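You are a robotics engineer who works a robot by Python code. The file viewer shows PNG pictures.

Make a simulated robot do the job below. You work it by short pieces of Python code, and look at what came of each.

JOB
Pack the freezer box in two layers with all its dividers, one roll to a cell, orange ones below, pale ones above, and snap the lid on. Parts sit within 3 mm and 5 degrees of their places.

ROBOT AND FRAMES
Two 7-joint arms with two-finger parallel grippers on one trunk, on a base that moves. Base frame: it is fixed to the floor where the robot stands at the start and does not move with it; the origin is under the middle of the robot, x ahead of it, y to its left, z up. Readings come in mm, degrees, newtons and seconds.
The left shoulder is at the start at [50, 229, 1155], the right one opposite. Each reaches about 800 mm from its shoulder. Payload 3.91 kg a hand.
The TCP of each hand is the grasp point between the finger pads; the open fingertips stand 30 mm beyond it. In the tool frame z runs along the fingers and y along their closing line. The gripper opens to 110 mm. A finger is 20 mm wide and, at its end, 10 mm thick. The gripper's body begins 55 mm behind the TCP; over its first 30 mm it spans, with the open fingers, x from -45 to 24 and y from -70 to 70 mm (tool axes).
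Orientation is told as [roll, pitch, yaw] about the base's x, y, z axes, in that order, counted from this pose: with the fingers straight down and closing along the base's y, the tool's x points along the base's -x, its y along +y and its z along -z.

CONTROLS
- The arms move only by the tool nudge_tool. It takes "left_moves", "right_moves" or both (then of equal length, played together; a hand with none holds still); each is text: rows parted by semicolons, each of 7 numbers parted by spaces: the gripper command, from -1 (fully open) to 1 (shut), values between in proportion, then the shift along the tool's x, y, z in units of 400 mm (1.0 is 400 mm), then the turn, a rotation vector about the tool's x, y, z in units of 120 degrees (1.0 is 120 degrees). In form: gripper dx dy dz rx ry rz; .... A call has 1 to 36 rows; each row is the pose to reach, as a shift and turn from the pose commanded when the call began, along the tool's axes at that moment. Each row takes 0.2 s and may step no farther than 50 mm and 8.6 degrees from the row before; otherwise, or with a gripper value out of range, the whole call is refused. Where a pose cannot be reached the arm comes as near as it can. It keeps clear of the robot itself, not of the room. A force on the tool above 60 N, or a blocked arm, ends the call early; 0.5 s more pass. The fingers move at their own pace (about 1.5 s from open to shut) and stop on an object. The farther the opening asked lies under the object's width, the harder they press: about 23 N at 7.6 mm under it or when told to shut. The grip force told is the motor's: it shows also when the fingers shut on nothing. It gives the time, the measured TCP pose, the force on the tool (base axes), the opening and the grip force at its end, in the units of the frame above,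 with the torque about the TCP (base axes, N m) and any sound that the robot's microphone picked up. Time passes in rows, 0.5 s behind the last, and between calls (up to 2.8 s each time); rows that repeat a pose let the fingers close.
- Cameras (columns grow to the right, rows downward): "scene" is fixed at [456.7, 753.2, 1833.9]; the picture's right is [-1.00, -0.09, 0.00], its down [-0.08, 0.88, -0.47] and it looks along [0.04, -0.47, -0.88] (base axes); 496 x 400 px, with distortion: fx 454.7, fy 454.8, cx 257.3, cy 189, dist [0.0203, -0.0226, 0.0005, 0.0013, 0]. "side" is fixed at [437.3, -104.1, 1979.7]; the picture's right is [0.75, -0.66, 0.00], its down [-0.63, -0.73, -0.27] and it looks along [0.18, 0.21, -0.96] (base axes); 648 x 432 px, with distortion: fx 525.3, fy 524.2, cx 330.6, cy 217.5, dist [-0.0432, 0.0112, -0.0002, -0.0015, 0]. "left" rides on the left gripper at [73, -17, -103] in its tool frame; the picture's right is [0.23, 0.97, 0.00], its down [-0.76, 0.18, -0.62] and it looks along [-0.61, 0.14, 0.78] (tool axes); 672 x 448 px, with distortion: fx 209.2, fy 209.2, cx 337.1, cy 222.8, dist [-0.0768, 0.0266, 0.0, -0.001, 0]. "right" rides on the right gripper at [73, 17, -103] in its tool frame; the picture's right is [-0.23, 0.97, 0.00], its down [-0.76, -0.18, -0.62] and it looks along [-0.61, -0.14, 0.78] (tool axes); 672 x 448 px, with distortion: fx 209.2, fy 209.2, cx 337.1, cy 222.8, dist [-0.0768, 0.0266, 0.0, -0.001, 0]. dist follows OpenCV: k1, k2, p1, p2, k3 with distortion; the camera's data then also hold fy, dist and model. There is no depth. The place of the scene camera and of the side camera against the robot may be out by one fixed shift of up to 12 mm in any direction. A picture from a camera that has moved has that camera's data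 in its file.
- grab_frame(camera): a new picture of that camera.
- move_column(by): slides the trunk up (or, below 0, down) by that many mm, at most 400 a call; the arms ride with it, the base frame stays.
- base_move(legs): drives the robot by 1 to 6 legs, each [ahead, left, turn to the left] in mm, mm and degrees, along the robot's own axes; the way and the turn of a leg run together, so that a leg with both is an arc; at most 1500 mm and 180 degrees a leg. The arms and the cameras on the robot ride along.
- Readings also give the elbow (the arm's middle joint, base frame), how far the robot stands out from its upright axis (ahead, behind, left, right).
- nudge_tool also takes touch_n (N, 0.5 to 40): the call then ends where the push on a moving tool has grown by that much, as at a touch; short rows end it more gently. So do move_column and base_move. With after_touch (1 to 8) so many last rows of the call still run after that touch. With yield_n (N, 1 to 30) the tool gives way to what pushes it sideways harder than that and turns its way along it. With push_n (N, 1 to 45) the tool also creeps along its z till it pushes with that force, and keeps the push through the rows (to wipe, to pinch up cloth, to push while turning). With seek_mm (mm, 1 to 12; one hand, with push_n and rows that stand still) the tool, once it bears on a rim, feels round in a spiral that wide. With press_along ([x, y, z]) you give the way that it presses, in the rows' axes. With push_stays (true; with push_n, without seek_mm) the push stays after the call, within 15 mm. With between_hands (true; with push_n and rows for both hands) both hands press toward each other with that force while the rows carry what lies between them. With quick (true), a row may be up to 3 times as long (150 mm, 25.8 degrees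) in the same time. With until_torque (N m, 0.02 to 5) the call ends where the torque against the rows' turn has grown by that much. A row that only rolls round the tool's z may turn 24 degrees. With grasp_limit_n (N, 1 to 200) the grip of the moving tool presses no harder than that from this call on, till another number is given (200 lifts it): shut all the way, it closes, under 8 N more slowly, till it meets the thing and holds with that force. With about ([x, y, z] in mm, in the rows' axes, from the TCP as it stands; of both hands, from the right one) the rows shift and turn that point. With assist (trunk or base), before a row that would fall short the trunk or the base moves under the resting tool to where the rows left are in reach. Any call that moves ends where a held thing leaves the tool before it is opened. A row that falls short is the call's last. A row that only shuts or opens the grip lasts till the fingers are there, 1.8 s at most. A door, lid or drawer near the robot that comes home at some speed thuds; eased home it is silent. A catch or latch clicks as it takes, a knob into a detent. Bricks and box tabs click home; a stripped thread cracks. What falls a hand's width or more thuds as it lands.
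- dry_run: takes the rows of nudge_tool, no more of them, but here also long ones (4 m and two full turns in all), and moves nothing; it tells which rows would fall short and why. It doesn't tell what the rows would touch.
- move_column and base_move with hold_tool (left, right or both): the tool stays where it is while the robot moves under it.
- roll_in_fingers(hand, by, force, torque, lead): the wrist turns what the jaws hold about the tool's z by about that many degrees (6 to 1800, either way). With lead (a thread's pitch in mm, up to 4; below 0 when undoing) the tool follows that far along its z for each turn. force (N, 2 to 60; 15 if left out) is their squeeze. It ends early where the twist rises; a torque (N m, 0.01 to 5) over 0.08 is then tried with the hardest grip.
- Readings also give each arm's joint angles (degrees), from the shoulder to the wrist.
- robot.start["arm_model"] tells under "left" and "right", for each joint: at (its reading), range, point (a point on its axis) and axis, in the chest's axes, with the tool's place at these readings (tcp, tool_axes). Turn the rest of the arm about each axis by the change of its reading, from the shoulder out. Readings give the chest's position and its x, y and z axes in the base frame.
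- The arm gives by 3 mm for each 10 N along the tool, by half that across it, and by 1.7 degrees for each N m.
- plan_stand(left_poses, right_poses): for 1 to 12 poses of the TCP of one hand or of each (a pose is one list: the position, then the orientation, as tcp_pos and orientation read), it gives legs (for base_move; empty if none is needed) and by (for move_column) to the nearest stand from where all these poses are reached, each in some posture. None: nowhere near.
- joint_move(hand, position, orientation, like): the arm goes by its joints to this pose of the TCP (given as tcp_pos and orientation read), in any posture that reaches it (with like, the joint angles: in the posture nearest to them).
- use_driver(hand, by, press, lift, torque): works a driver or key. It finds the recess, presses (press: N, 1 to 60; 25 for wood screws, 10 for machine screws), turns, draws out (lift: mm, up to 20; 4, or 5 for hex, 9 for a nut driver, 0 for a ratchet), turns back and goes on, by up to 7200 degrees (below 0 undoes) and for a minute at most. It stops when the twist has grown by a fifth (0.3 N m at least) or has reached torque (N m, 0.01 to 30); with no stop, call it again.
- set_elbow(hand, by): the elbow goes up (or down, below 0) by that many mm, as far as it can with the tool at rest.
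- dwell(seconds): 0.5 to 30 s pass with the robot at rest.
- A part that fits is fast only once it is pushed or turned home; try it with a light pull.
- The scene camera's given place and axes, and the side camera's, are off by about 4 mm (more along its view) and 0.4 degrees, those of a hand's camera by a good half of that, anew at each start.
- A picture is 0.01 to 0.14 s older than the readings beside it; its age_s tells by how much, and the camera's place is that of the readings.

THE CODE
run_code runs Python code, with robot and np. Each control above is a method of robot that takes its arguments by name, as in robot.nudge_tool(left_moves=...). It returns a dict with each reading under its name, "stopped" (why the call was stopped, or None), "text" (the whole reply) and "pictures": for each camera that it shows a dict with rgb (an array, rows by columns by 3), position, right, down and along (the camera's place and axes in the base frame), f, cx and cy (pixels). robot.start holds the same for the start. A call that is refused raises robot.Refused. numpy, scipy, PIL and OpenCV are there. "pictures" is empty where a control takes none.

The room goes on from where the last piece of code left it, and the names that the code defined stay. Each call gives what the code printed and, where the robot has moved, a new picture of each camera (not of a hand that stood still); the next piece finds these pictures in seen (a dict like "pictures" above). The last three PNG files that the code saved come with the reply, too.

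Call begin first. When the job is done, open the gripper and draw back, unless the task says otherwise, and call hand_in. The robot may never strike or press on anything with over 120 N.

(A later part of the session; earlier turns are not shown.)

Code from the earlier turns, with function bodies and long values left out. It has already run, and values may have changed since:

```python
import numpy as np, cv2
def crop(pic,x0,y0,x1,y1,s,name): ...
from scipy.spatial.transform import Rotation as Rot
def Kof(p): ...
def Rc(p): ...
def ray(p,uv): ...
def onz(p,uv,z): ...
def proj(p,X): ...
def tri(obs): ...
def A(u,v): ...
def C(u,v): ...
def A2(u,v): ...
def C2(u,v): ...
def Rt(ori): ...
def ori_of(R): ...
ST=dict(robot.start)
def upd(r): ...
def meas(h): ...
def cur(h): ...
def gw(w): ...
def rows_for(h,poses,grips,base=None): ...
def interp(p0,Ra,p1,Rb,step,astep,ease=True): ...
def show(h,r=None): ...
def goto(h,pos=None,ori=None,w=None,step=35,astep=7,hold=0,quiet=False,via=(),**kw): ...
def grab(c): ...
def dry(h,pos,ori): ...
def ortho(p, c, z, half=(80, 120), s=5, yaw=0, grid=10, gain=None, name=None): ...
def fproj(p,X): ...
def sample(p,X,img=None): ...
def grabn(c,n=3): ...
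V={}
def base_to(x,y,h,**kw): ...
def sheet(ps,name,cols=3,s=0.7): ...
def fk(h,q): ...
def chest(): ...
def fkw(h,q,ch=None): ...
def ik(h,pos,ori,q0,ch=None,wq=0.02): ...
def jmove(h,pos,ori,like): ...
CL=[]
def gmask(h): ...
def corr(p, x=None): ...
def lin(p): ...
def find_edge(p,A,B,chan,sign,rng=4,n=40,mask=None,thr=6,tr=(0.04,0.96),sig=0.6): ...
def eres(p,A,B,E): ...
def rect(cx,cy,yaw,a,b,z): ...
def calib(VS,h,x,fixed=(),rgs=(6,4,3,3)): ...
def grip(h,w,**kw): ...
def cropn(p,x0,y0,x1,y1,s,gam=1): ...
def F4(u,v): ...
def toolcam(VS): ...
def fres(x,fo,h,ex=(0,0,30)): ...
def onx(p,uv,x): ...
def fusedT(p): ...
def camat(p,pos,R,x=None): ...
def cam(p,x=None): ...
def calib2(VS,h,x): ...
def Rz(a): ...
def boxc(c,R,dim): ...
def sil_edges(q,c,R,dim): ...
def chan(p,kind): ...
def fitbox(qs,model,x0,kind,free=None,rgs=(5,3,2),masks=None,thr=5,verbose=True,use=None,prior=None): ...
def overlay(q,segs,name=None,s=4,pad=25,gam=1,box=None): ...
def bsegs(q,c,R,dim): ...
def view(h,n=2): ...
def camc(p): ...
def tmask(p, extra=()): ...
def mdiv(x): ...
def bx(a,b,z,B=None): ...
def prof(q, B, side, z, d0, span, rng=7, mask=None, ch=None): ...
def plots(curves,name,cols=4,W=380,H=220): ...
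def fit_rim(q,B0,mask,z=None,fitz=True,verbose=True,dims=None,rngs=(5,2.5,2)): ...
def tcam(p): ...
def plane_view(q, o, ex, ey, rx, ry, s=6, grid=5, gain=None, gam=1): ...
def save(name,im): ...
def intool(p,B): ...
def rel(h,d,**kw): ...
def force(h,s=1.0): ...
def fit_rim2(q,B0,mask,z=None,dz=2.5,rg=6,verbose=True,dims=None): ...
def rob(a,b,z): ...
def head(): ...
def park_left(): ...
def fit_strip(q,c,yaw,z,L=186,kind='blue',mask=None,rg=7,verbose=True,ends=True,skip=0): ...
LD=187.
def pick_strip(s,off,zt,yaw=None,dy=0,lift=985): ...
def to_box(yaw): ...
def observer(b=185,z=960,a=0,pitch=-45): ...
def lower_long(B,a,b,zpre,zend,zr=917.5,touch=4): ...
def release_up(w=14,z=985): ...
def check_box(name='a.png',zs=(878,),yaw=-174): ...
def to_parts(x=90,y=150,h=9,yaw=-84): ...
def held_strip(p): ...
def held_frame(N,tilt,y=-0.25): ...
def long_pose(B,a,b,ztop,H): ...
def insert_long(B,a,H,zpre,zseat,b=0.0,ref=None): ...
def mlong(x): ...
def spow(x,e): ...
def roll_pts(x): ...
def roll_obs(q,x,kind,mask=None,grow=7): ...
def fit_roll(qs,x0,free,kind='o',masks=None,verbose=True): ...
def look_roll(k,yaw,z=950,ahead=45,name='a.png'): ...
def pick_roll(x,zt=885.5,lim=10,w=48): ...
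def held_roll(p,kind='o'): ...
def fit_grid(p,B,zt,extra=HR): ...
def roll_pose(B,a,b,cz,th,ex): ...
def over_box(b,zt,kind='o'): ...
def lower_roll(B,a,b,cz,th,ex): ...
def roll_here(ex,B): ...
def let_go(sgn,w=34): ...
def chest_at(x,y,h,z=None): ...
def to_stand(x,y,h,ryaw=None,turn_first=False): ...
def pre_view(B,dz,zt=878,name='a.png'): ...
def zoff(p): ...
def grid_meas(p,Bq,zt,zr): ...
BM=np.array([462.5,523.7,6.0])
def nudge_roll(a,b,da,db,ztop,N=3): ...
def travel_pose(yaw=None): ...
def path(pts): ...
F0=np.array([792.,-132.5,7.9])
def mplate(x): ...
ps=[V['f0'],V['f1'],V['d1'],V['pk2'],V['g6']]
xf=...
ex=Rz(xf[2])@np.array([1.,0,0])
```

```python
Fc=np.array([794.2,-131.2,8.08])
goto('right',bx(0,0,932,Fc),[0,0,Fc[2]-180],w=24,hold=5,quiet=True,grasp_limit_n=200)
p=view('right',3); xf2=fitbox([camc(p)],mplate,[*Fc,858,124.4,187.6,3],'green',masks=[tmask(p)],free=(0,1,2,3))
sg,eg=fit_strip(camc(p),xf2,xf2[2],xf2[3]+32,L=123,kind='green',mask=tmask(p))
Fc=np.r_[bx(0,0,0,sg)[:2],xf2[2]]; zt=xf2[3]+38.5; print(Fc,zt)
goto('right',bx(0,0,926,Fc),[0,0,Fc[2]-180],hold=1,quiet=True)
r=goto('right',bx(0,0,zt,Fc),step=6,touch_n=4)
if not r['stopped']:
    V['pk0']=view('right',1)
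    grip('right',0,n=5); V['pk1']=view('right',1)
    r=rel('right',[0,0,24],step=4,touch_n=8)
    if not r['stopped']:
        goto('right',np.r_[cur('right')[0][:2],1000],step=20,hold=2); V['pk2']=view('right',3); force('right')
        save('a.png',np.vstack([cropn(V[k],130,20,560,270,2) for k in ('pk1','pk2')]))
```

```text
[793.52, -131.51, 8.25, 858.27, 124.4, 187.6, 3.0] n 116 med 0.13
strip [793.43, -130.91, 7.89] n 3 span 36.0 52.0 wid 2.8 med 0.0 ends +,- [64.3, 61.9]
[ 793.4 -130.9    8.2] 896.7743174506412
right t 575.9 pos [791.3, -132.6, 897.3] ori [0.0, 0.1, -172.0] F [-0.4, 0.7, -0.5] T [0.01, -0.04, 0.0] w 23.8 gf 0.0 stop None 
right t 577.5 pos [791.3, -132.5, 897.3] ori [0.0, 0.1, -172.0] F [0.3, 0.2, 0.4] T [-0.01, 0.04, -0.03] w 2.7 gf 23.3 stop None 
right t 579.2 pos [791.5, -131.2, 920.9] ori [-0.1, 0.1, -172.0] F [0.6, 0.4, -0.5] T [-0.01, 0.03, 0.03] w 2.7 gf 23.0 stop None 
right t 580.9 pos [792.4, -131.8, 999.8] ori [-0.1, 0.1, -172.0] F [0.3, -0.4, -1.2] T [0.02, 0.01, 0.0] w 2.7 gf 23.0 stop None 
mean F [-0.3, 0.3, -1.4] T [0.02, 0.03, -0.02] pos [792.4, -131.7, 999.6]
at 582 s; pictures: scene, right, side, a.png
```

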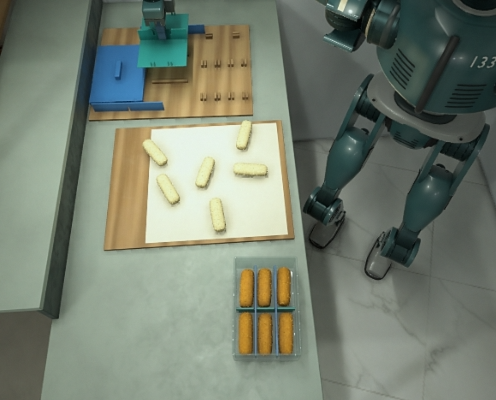

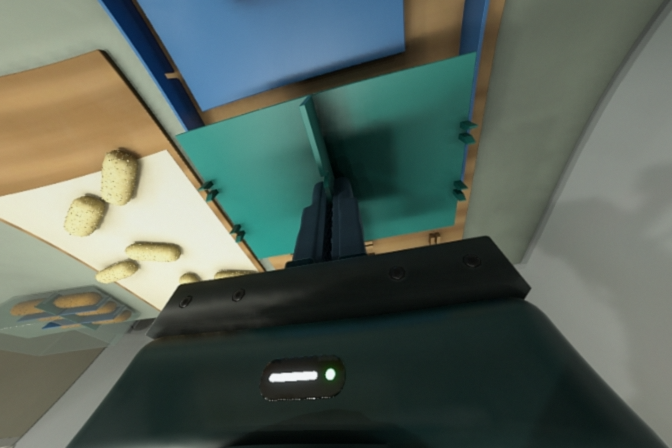

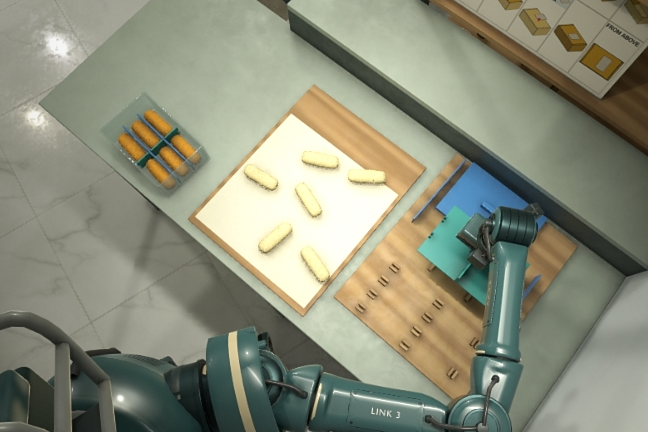

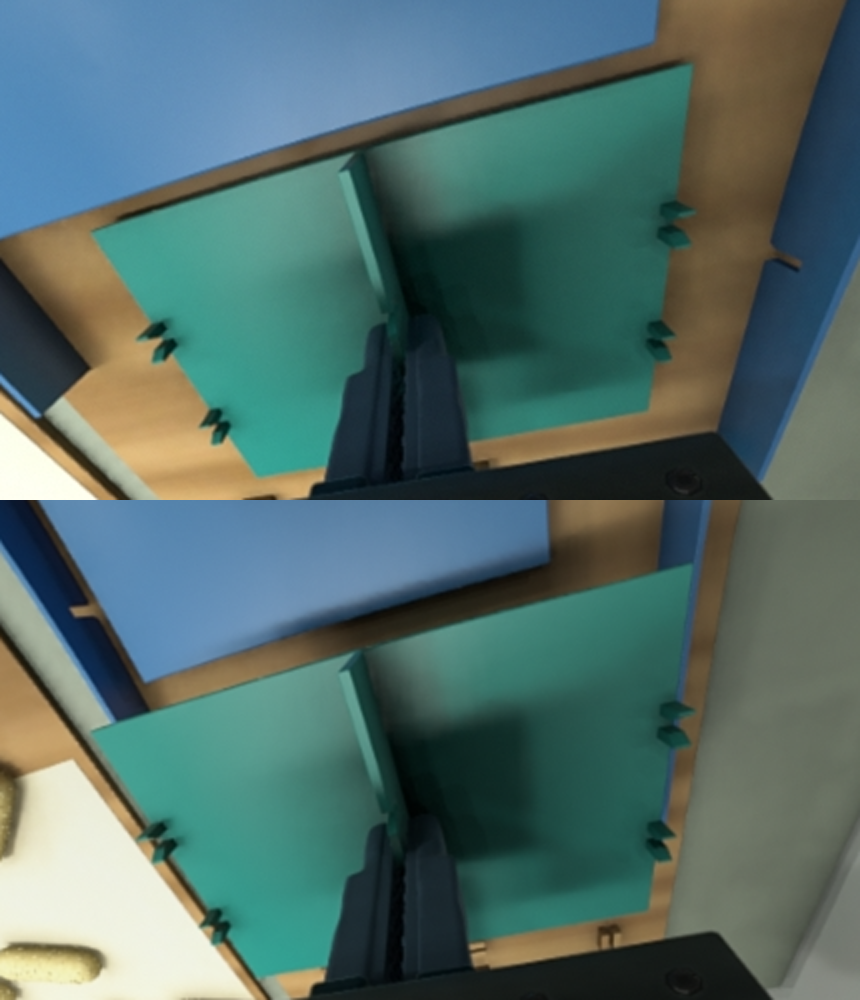

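```python
def flipq(p):
    q=tcam(p); q2=dict(q); M=np.diag([1.,-1,-1]); q2['position']=M@q['position']
    for k in ('right','down','along'): q2[k]=M@q[k]
    return q2
def mplate6(x): 
    R=Rot.from_euler('xyz',[x[7],x[8],x[2]],degrees=True).as_matrix(); return np.array([x[0],x[1],x[3]])-R[:,2]*x[6]/2,R,(x[4],x[5],x[6])
for k in ('pk1','pk2'):
    xh=fitbox([flipq(V[k])],mplate6,[0,0,0,-38.5,123.6,187.6,3,0,0],'green',masks=[tmask(V[k])],free=(0,1,2,3))
    xh2=fitbox([flipq(V[k])],mplate6,xh,'green',masks=[tmask(V[k])],free=(0,1,2,3,7,8))
def back_to_box():
    travel_pose()
    return path([(70,-5,64),(30,300,64),(30,300,6),(50,480,6)])
goto('right',rob(400,-170,1060),[0,0,-120],via=[(np.r_[cur('right')[0][:2],1050],None)],quiet=True,step=25,astep=5)
back_to_box()
observer(b=195,z=955,pitch=-45)
goto('right',bx(-60,0,975,BM),[0,0,-174],via=[(bx(-60,0,1050,BM),[0,0,-174])],hold=2,step=25); p=view('right',3); V['j0']=p
HF=[((0,0,36),(126,190,12)),((0,0,20),(126,8,34))]
q=camc(p); m=tmask(p,HF); B1=fit_rim2(q,BM,m,z=917.5); print('fused-cmd',fusedT(p)[0]-p['cmd'][0])
xh=fitbox([flipq(p)],mplate6,xh,'green',masks=[tmask(p)],free=(0,1,2,3))
save('a.png',ortho(q,B1[:2],B1[3],half=(75,115),s=5,yaw=B1[2],gain=(15,98)))
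```

```text
[0.09, -0.17, 0.11, -38.87, 123.6, 187.6, 3.0, 0.0, 0.0] n 115 med 0.08
[0.1, 0.0, 0.14, -38.85, 123.6, 187.6, 3.0, -0.17, 0.03] n 116 med 0.06
[0.12, 0.01, 0.1, -38.71, 123.6, 187.6, 3.0, 0.0, 0.0] n 104 med 0.14
[0.23, -2.18, 0.04, -37.58, 123.6, 187.6, 3.0, 0.94, -0.04] n 114 med 0.16
base [[-26.434547627558455, 41.07437999198946, 0.0]] -> [71.2, 0.3, 64.0] [69.6, -4.4, 1177.0] [0.4382, 0.8989, 0.0001] stop None out [499.0, 295.0, 588.0, 499.0]
base [[256.2672570471383, 168.9811023917643, 0.0]] -> [26.6, 301.7, 64.1] [27.4, 300.0, 1175.8] [0.4381, 0.8989, -0.0017] stop None out [501.0, 295.0, 589.0, 498.0]
base [[0, 0, -58.016624886892174]] -> [29.7, 295.0, 5.7] [28.5, 298.9, 1176.7] [0.9952, 0.0984, -0.0001] stop None out [499.0, 295.0, 588.0, 500.0]
base [[39.21496950426982, 178.10571626643315, 0.0]] -> [46.6, 480.8, 5.8] [51.0, 480.8, 1176.8] [0.9952, 0.0984, -0.0001] stop None out [499.0, 295.0, 588.0, 499.0]
right t 604.6 pos [402.5, 516.6, 976.6] ori [0.0, -0.1, -174.0] F [-1.0, -0.7, -1.7] T [-0.02, -0.01, 0.04] w 2.7 gf 23.2 stop None 
rim [456.64, 521.98, 6.02, 917.41] n [0, 0, 0, 3] of [0, 1, 0, 3] med 0.02 [0.0, 0.0, 0.0, 0.02]
fused-cmd [-0.5  0.   1.7]
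[0.06, -0.13, 0.14, -39.06, 123.6, 187.6, 3.0, 0.0, 0.0] n 104 med 0.06
at 605 s; pictures: scene, right, left, side, a.png
```

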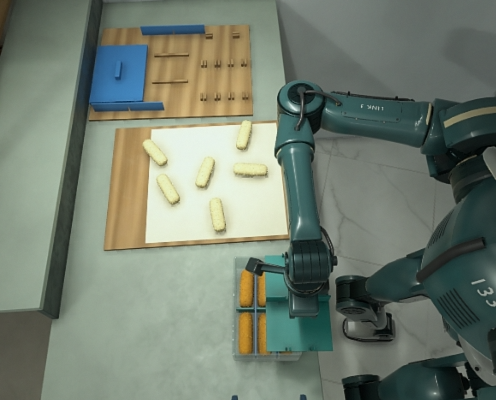

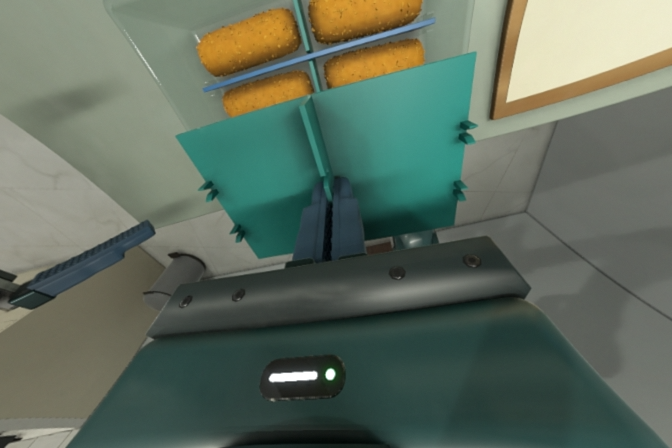

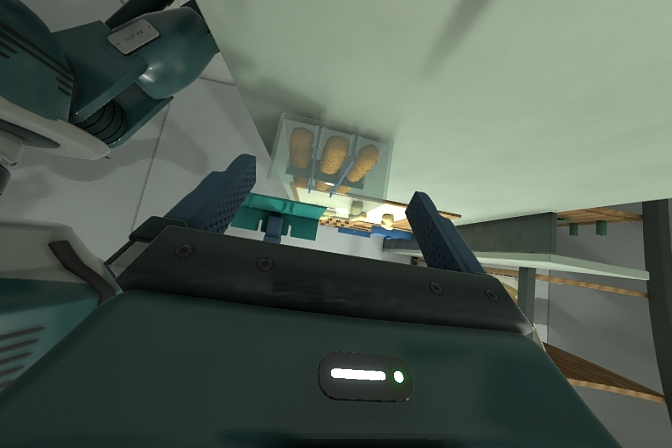

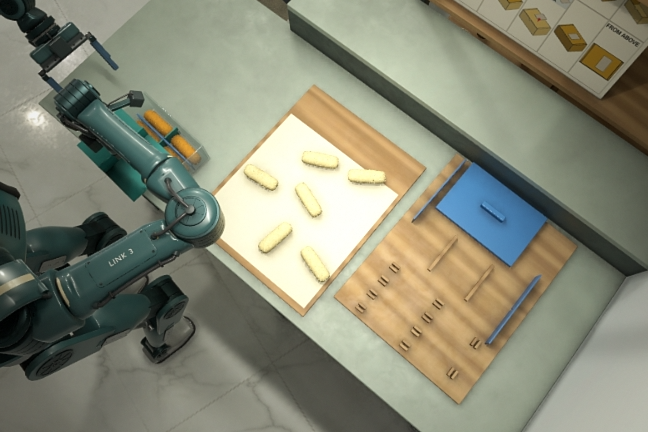

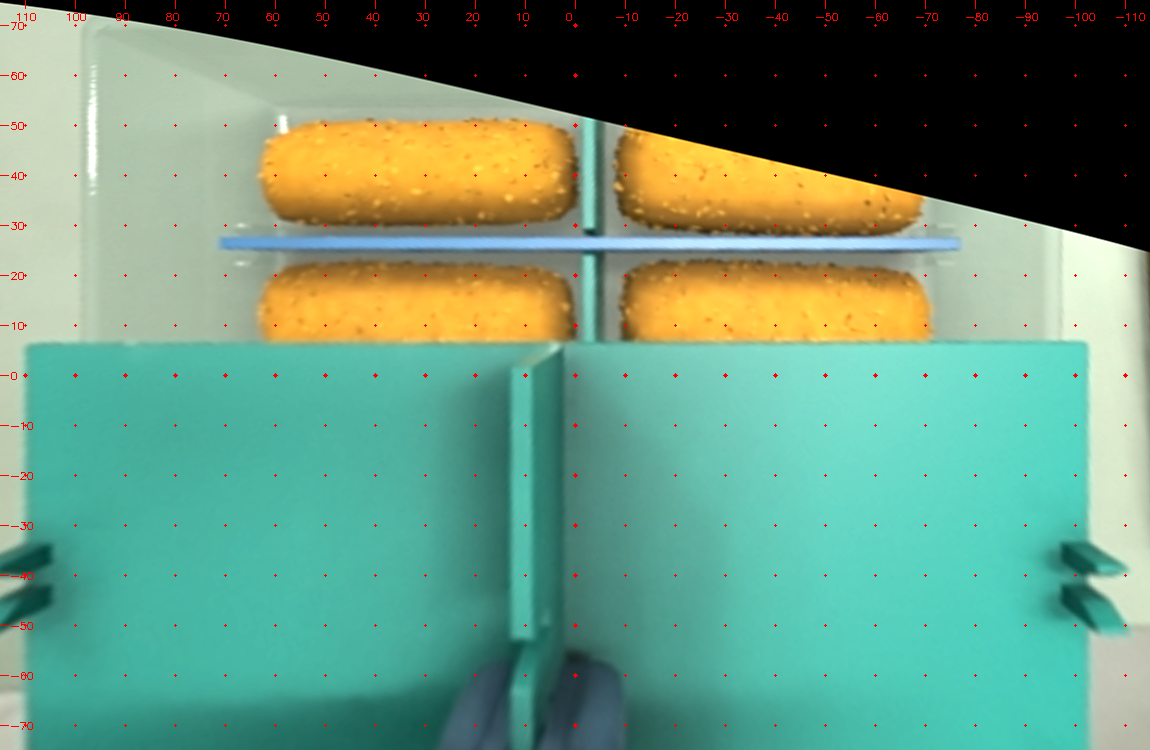

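```python
goto('right',bx(-28,0,968,BM),[0,0,-174],hold=2); p=view('right',3); V['j0']=p
q=camc(p); m=tmask(p,HF); B1=fit_rim2(q,BM,m,z=916.5,rg=4); print('fused-cmd',fusedT(p)[0]-p['cmd'][0])
sg,eg=fit_strip(q,bx(45,0,0,B1),B1[2],B1[3]-39.5,L=40,kind='green',mask=m); print('green',Rz(B1[2]).T@np.r_[sg[:2]-B1[:2],0])
save('a.png',ortho(q,B1[:2],B1[3],half=(75,115),s=5,yaw=B1[2],gain=(15,98))[:400])
goto('right',bx(-0.1,0,B1[3]+47,B1),[0,0,B1[2]-180.12],hold=2); p=view('right',3); V['j1']=p; q=camc(p)
save('b.png',ortho(q,B1[:2],B1[3],half=(75,115),s=6,yaw=B1[2],gain=(15,98)))
po=view('left',3); save('c.png',cropn(po,250,95,420,235,7))
```

```text
right t 605.3 pos [435.0, 519.8, 970.1] ori [0.0, -0.1, -174.0] F [0.0, 0.2, -0.2] T [-0.02, 0.01, 0.01] w 2.7 gf 23.1 stop None 
rim [462.03, 524.42, 6.03, 918.81] n [4, 1, 0, 1] of [4, 1, 0, 1] med 0.02 [-0.01, 0.02, 0.0, 0.02]
fused-cmd [0.4 0.3 1.5]
strip [506.89, 528.06, 4.96] n 3 span -6.0 10.0 wid 3.2 med 0.0 ends +,- [16.6, nan]
green [45.  -1.1  0. ]
right t 606.0 pos [461.4, 522.3, 967.6] ori [0.0, -0.1, -174.0] F [0.1, -0.8, -0.8] T [-0.02, -0.01, 0.01] w 2.7 gf 23.1 stop None
at 606 s; pictures: scene, right, side, a.png, b.png, c.png
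```

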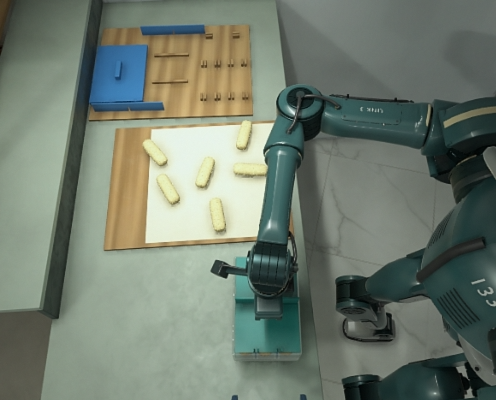

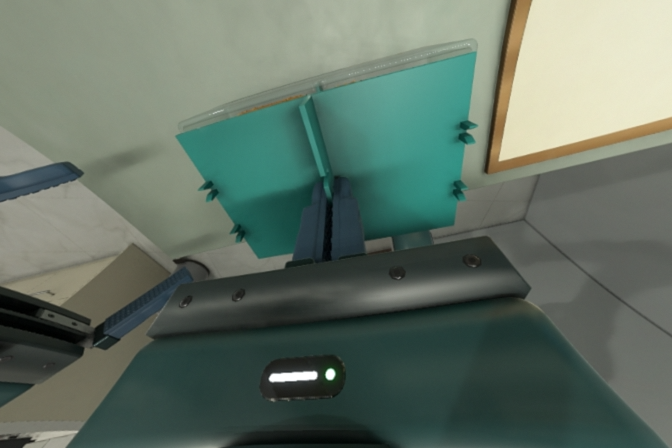

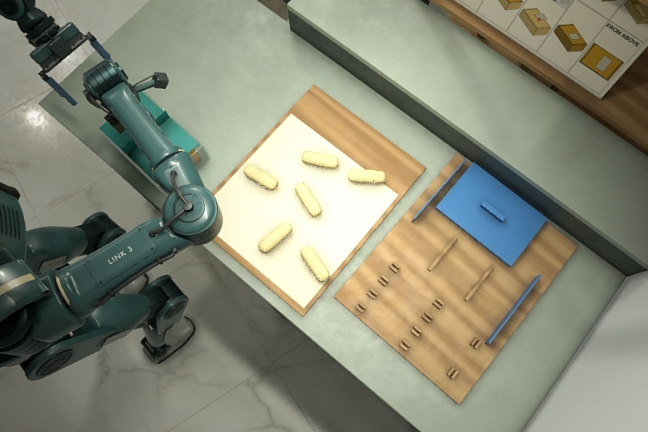

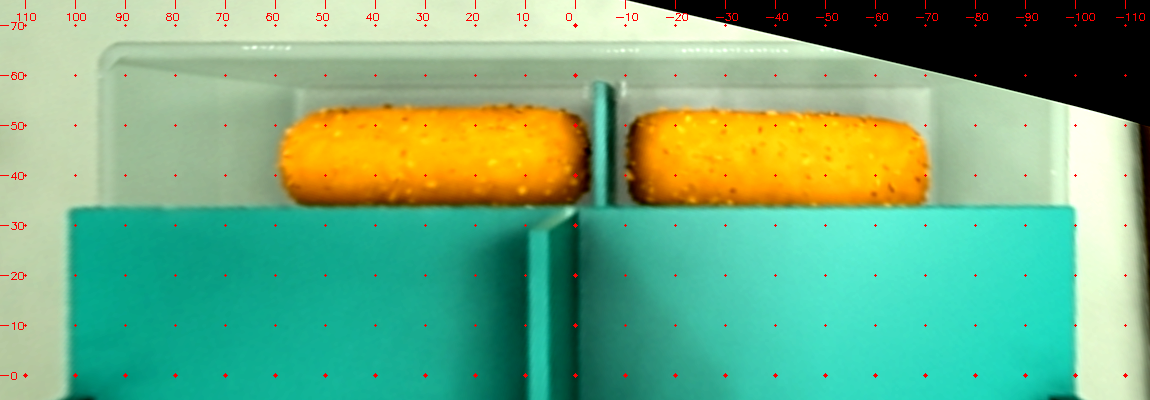

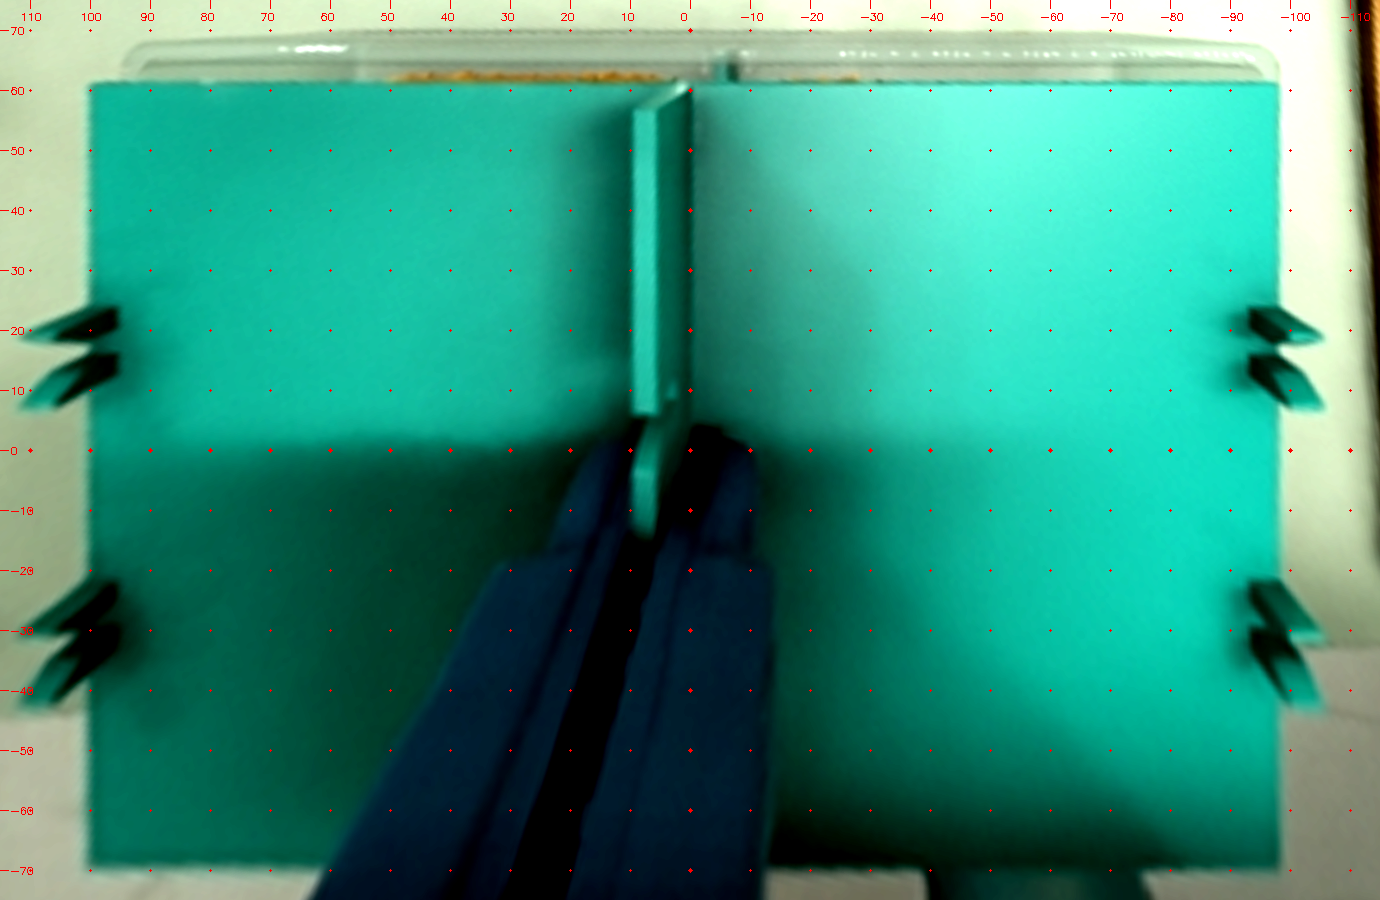

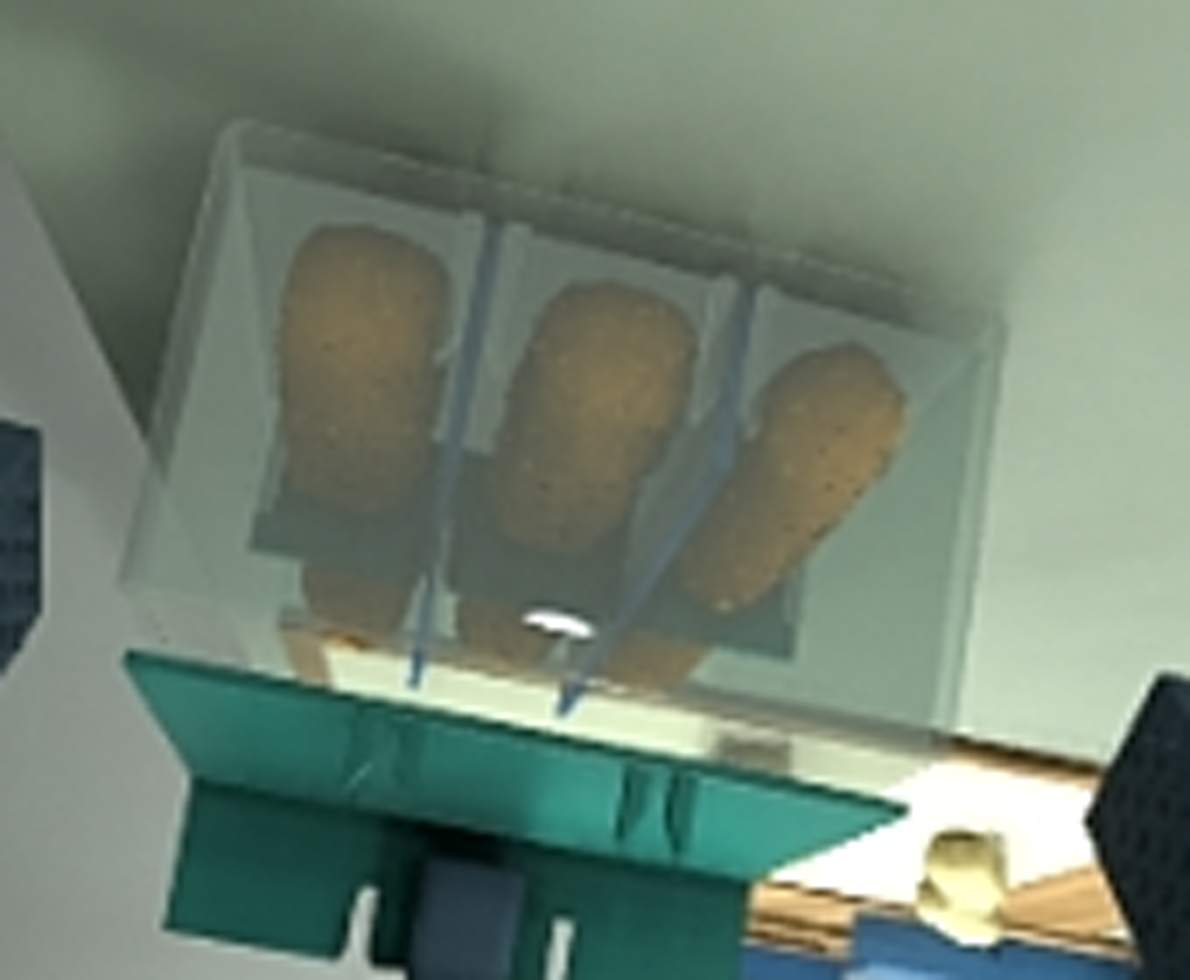

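```python
B2=np.r_[bx(1.3,-1.5,0,B1)[:2],6.03,916.0]
goto('right',bx(-0.1,0,963,B2),[0,0,B2[2]-180.12],hold=1,quiet=True)
r=goto('right',bx(-0.1,0,960,B2),step=1.5,touch_n=2.5,hold=1); p=view('right',3); V['j1']=p; q=camc(p)
im=ortho(q,B2[:2],B2[3],half=(75,115),s=6,yaw=B2[2],gain=(15,98),grid=5)
save('b.png',np.vstack([cv2.resize(im[:180,:350],None,fx=2,fy=2),cv2.resize(im[:180,-350:],None,fx=2,fy=2)]))
save('a.png',im)
po=view('left',3); save('c.png',cropn(po,250,95,420,235,7))
```

```text
right t 607.5 pos [463.1, 522.0, 962.5] ori [0.0, -0.1, -174.0] F [0.9, 0.6, -0.9] T [0.03, 0.03, -0.04] w 2.7 gf 22.8 stop None
at 608 s; pictures: scene, right, side, b.png, a.png, c.png
```

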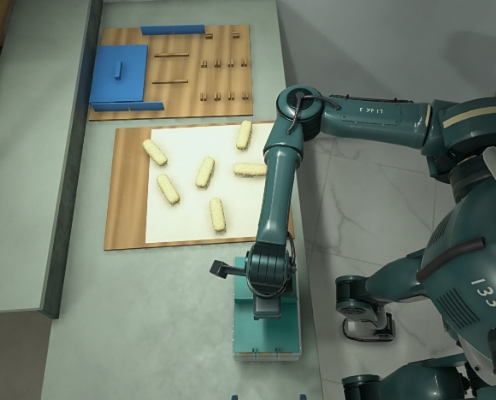

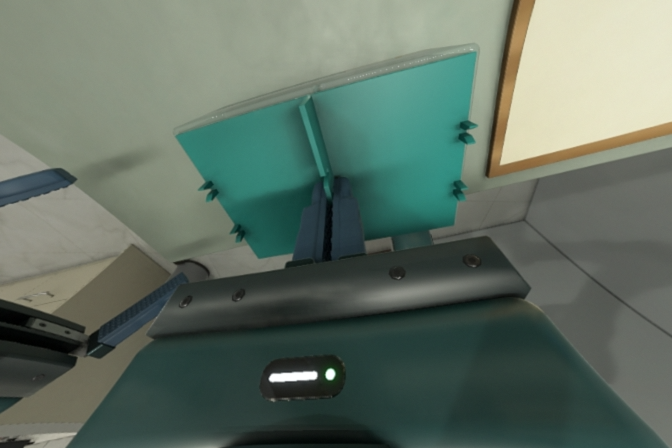

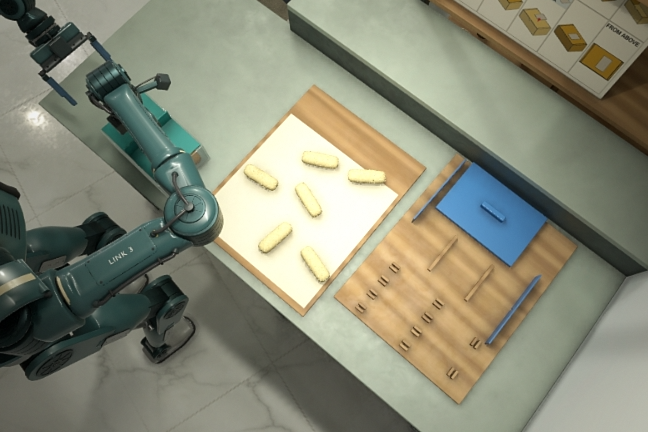

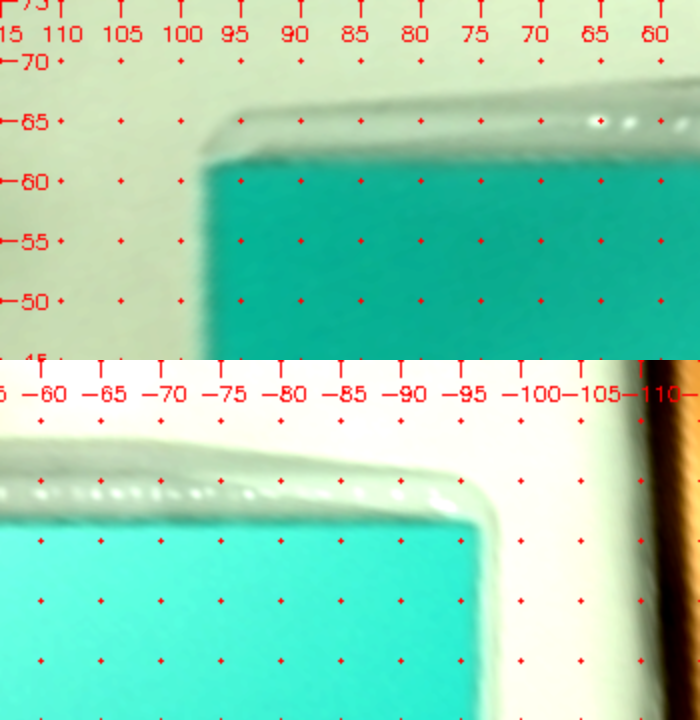

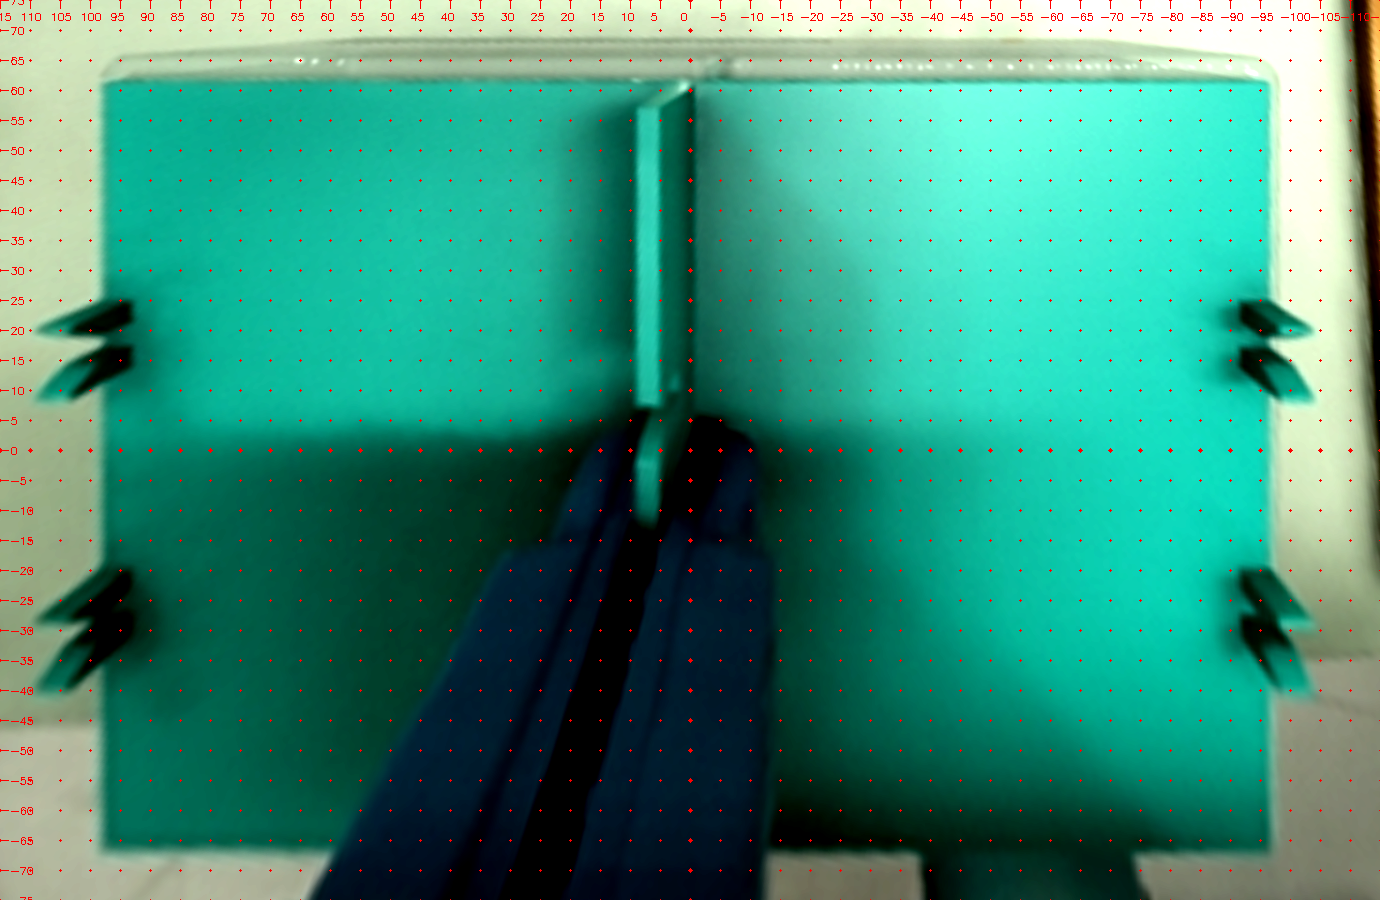

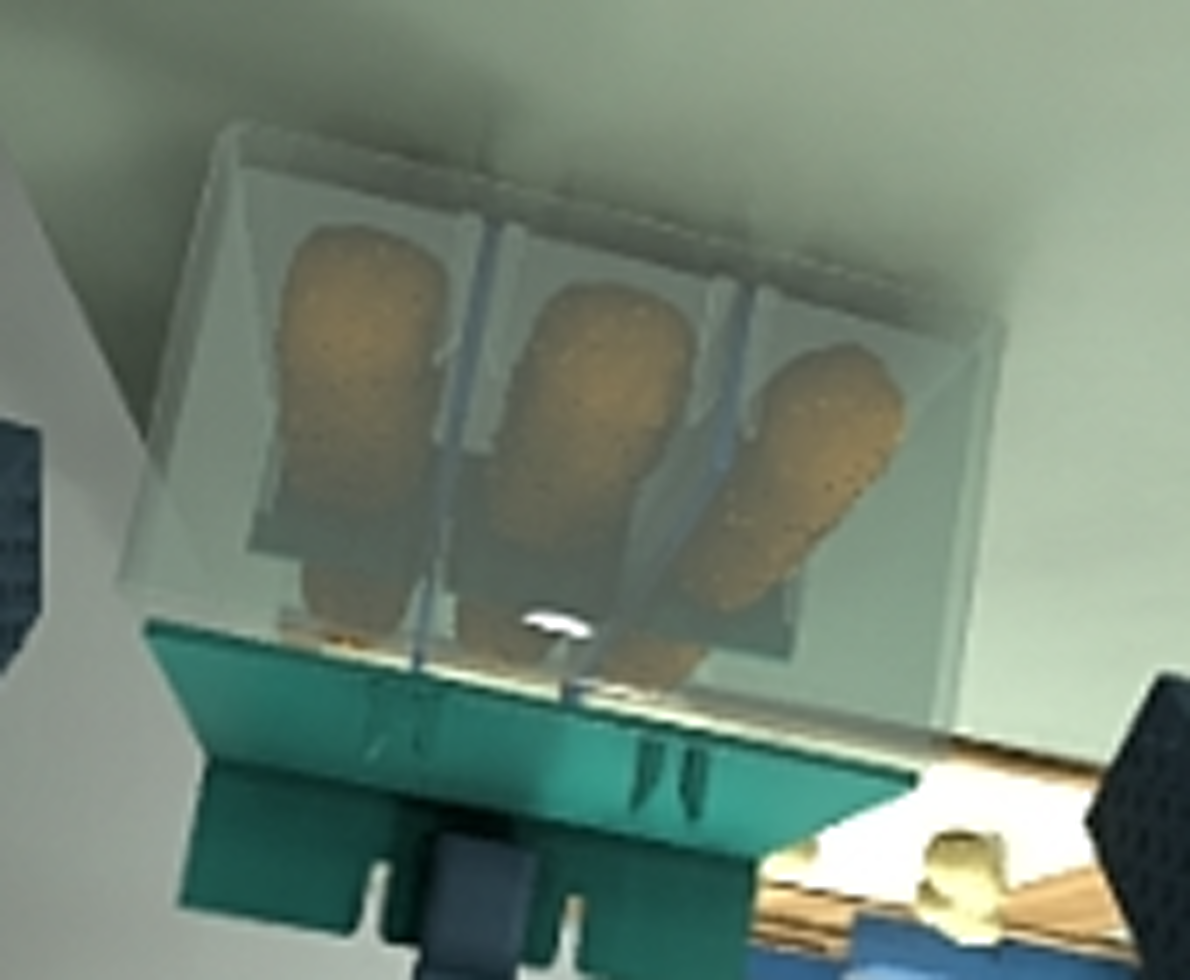

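```python
B3=np.r_[bx(-0.4,0,0,B2)[:2],5.83]
o=[0,0,B3[2]-180.12]
goto('right',bx(-0.1,0,960,B3),o,hold=1,quiet=True)
r=goto('right',bx(-0.1,0,950,B3),step=1.5,touch_n=3)
if not r['stopped']:
    r=goto('right',bx(-0.1,0,912,B3),step=2.5,touch_n=4)
force('right',1.5)
po=view('left',3); save('c.png',cropn(po,250,95,420,235,7))
```

```text
right t 609.6 pos [462.5, 522.0, 952.5] ori [0.0, -0.1, -174.1] F [0.1, -0.1, 0.2] T [0.0, -0.01, -0.01] w 2.7 gf 23.0 stop None 
right t 613.4 pos [463.8, 521.8, 918.0] ori [0.0, 0.0, -174.0] F [0.1, -0.7, -0.3] T [0.0, -0.08, -0.04] w 2.7 gf 23.3 stop stopped in row 16 (right hand): the force on the tool changed by as much as was asked; the commanded pose now lies on the row's line, as far along as the tool got 
mean F [0.8, 0.4, 0.0] T [0.01, -0.06, 0.01] pos [463.8, 521.7, 918.0]
at 615 s; pictures: scene, right, side, c.png
```

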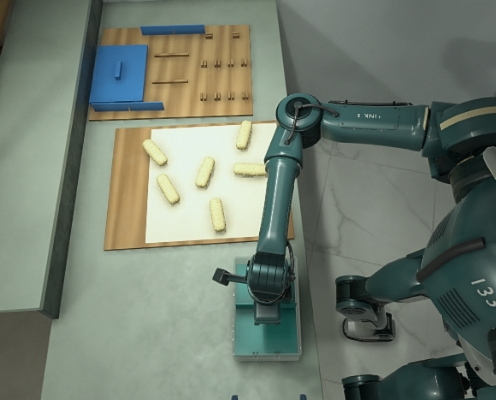

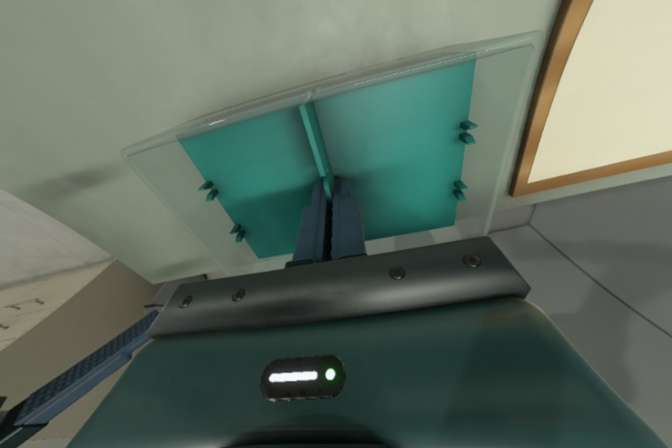

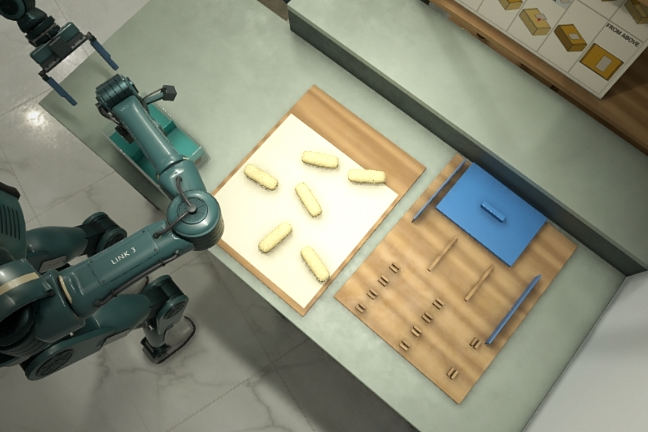

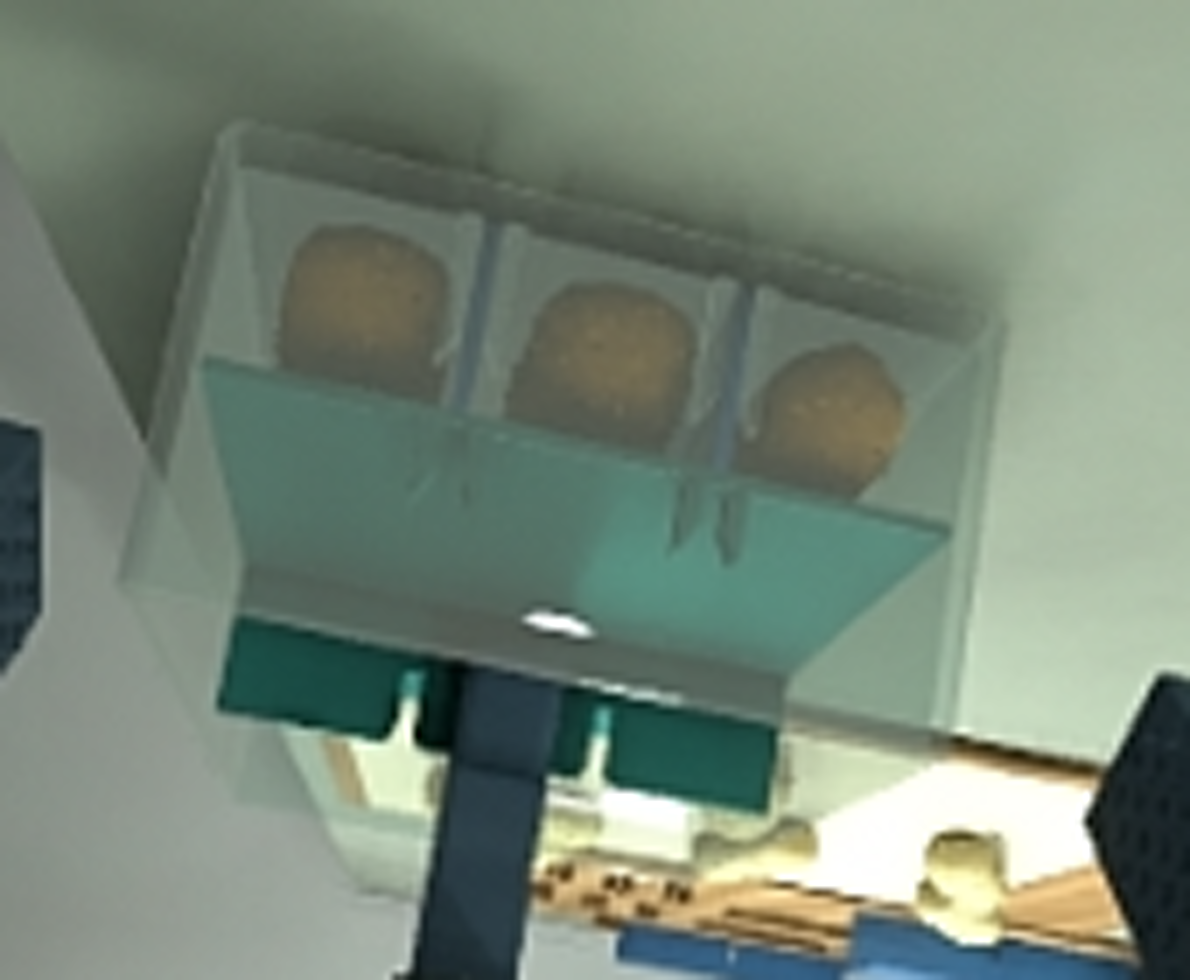

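```python
release_up()
Bq=check_box('c.png',zs=(880,)); p=V['chk']
xf=fitbox([cam(p)],mplate,[*Bq[:3],880,123.6,187.6,3],'green',masks=[tmask(p)],free=(0,1,2,3)); FL_=Rz(Bq[2]).T@np.r_[xf[:2]-Bq[:2],0]; print('floor in box',FL_,xf[2]-Bq[2],xf[3]-Bq[3])
def to_G(yaw=-120,G=(118,0,64)):
    park_left(); travel_pose(yaw-58)
    return path([(30,300,6),(30,300,G[2]),(G[0]-42,G[1]-5,G[2]),G])
to_G()
bL=np.array([873.,24.5,7.5])
goto('right',bx(-20,0,955,bL),[0,0,bL[2]],w=40,via=[(bx(-20,0,1040,bL),[0,0,-60])],hold=2); p=view('right',3); V['p1']=p
s1,e1=fit_strip(camc(p),bL,bL[2]+180,879,L=LD,mask=tmask(p),rg=9)
ortho(camc(p),s1[:2],879,half=(35,110),s=6,yaw=s1[2]-90,grid=5,name='a.png'); print(ST['right_joint angles'])
```

```text
right t 616.0 pos [463.8, 521.7, 918.0] ori [0.0, 0.0, -174.0] F [-0.2, 0.0, -0.3] T [0.0, 0.03, 0.01] w 13.6 gf 0.1 stop None 
rim [461.95, 524.01, 5.92, 917.58] n [3, 5, 4, 5] of [3, 5, 6, 5] med 0.08 [0.1, -0.03, 0.12, -0.02]
[462.66, 523.7, 6.15, 880.55, 123.6, 187.6, 3.0] n 129 med 0.1
floor in box [ 0.7 -0.4  0. ] 0.23412511693066484 -37.026815704814
base [[-39.784510695217335, -177.95112449417715, 0.0]] -> [25.7, 299.1, 5.7] [28.3, 300.2, 1171.6] [0.9955, 0.0944, 0.0] stop None out [499.0, 295.0, 586.0, 501.0]
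base [[0, 0, 58.583027060147664]] -> [28.3, 299.9, 64.2] [28.5, 300.3, 1171.6] [0.4356, 0.9001, 0.0] stop None out [499.0, 295.0, 586.0, 501.0]
base [[-254.1187584902839, -175.7498124703317, 0.0]] -> [77.6, -6.8, 64.3] [76.4, -5.3, 1172.1] [0.4331, 0.9014, 0.0002] stop None out [499.0, 295.0, 586.0, 501.0]
base [[22.79326805754021, -35.201092756576706, 0.0]] -> [119.4, -1.5, 64.2] [118.7, -0.1, 1172.5] [0.4331, 0.9013, -0.0001] stop None out [499.0, 295.0, 586.0, 501.0]
right t 641.0 pos [853.5, 21.1, 954.5] ori [-0.2, -0.2, 7.7] F [0.5, -0.5, 0.2] T [-0.03, 0.0, -0.02] w 40.6 gf 0.0 stop None 
strip [873.01, 24.43, 187.55] n 21 span -76.0 84.0 wid 3.8 med 0.1 ends +,- [91.9, nan]
[68.7, 91.7, -74.9, 73.5, -87.8, 84.1, -141.5]
at 641 s; pictures: scene, right, left, side, c.png, a.png
```

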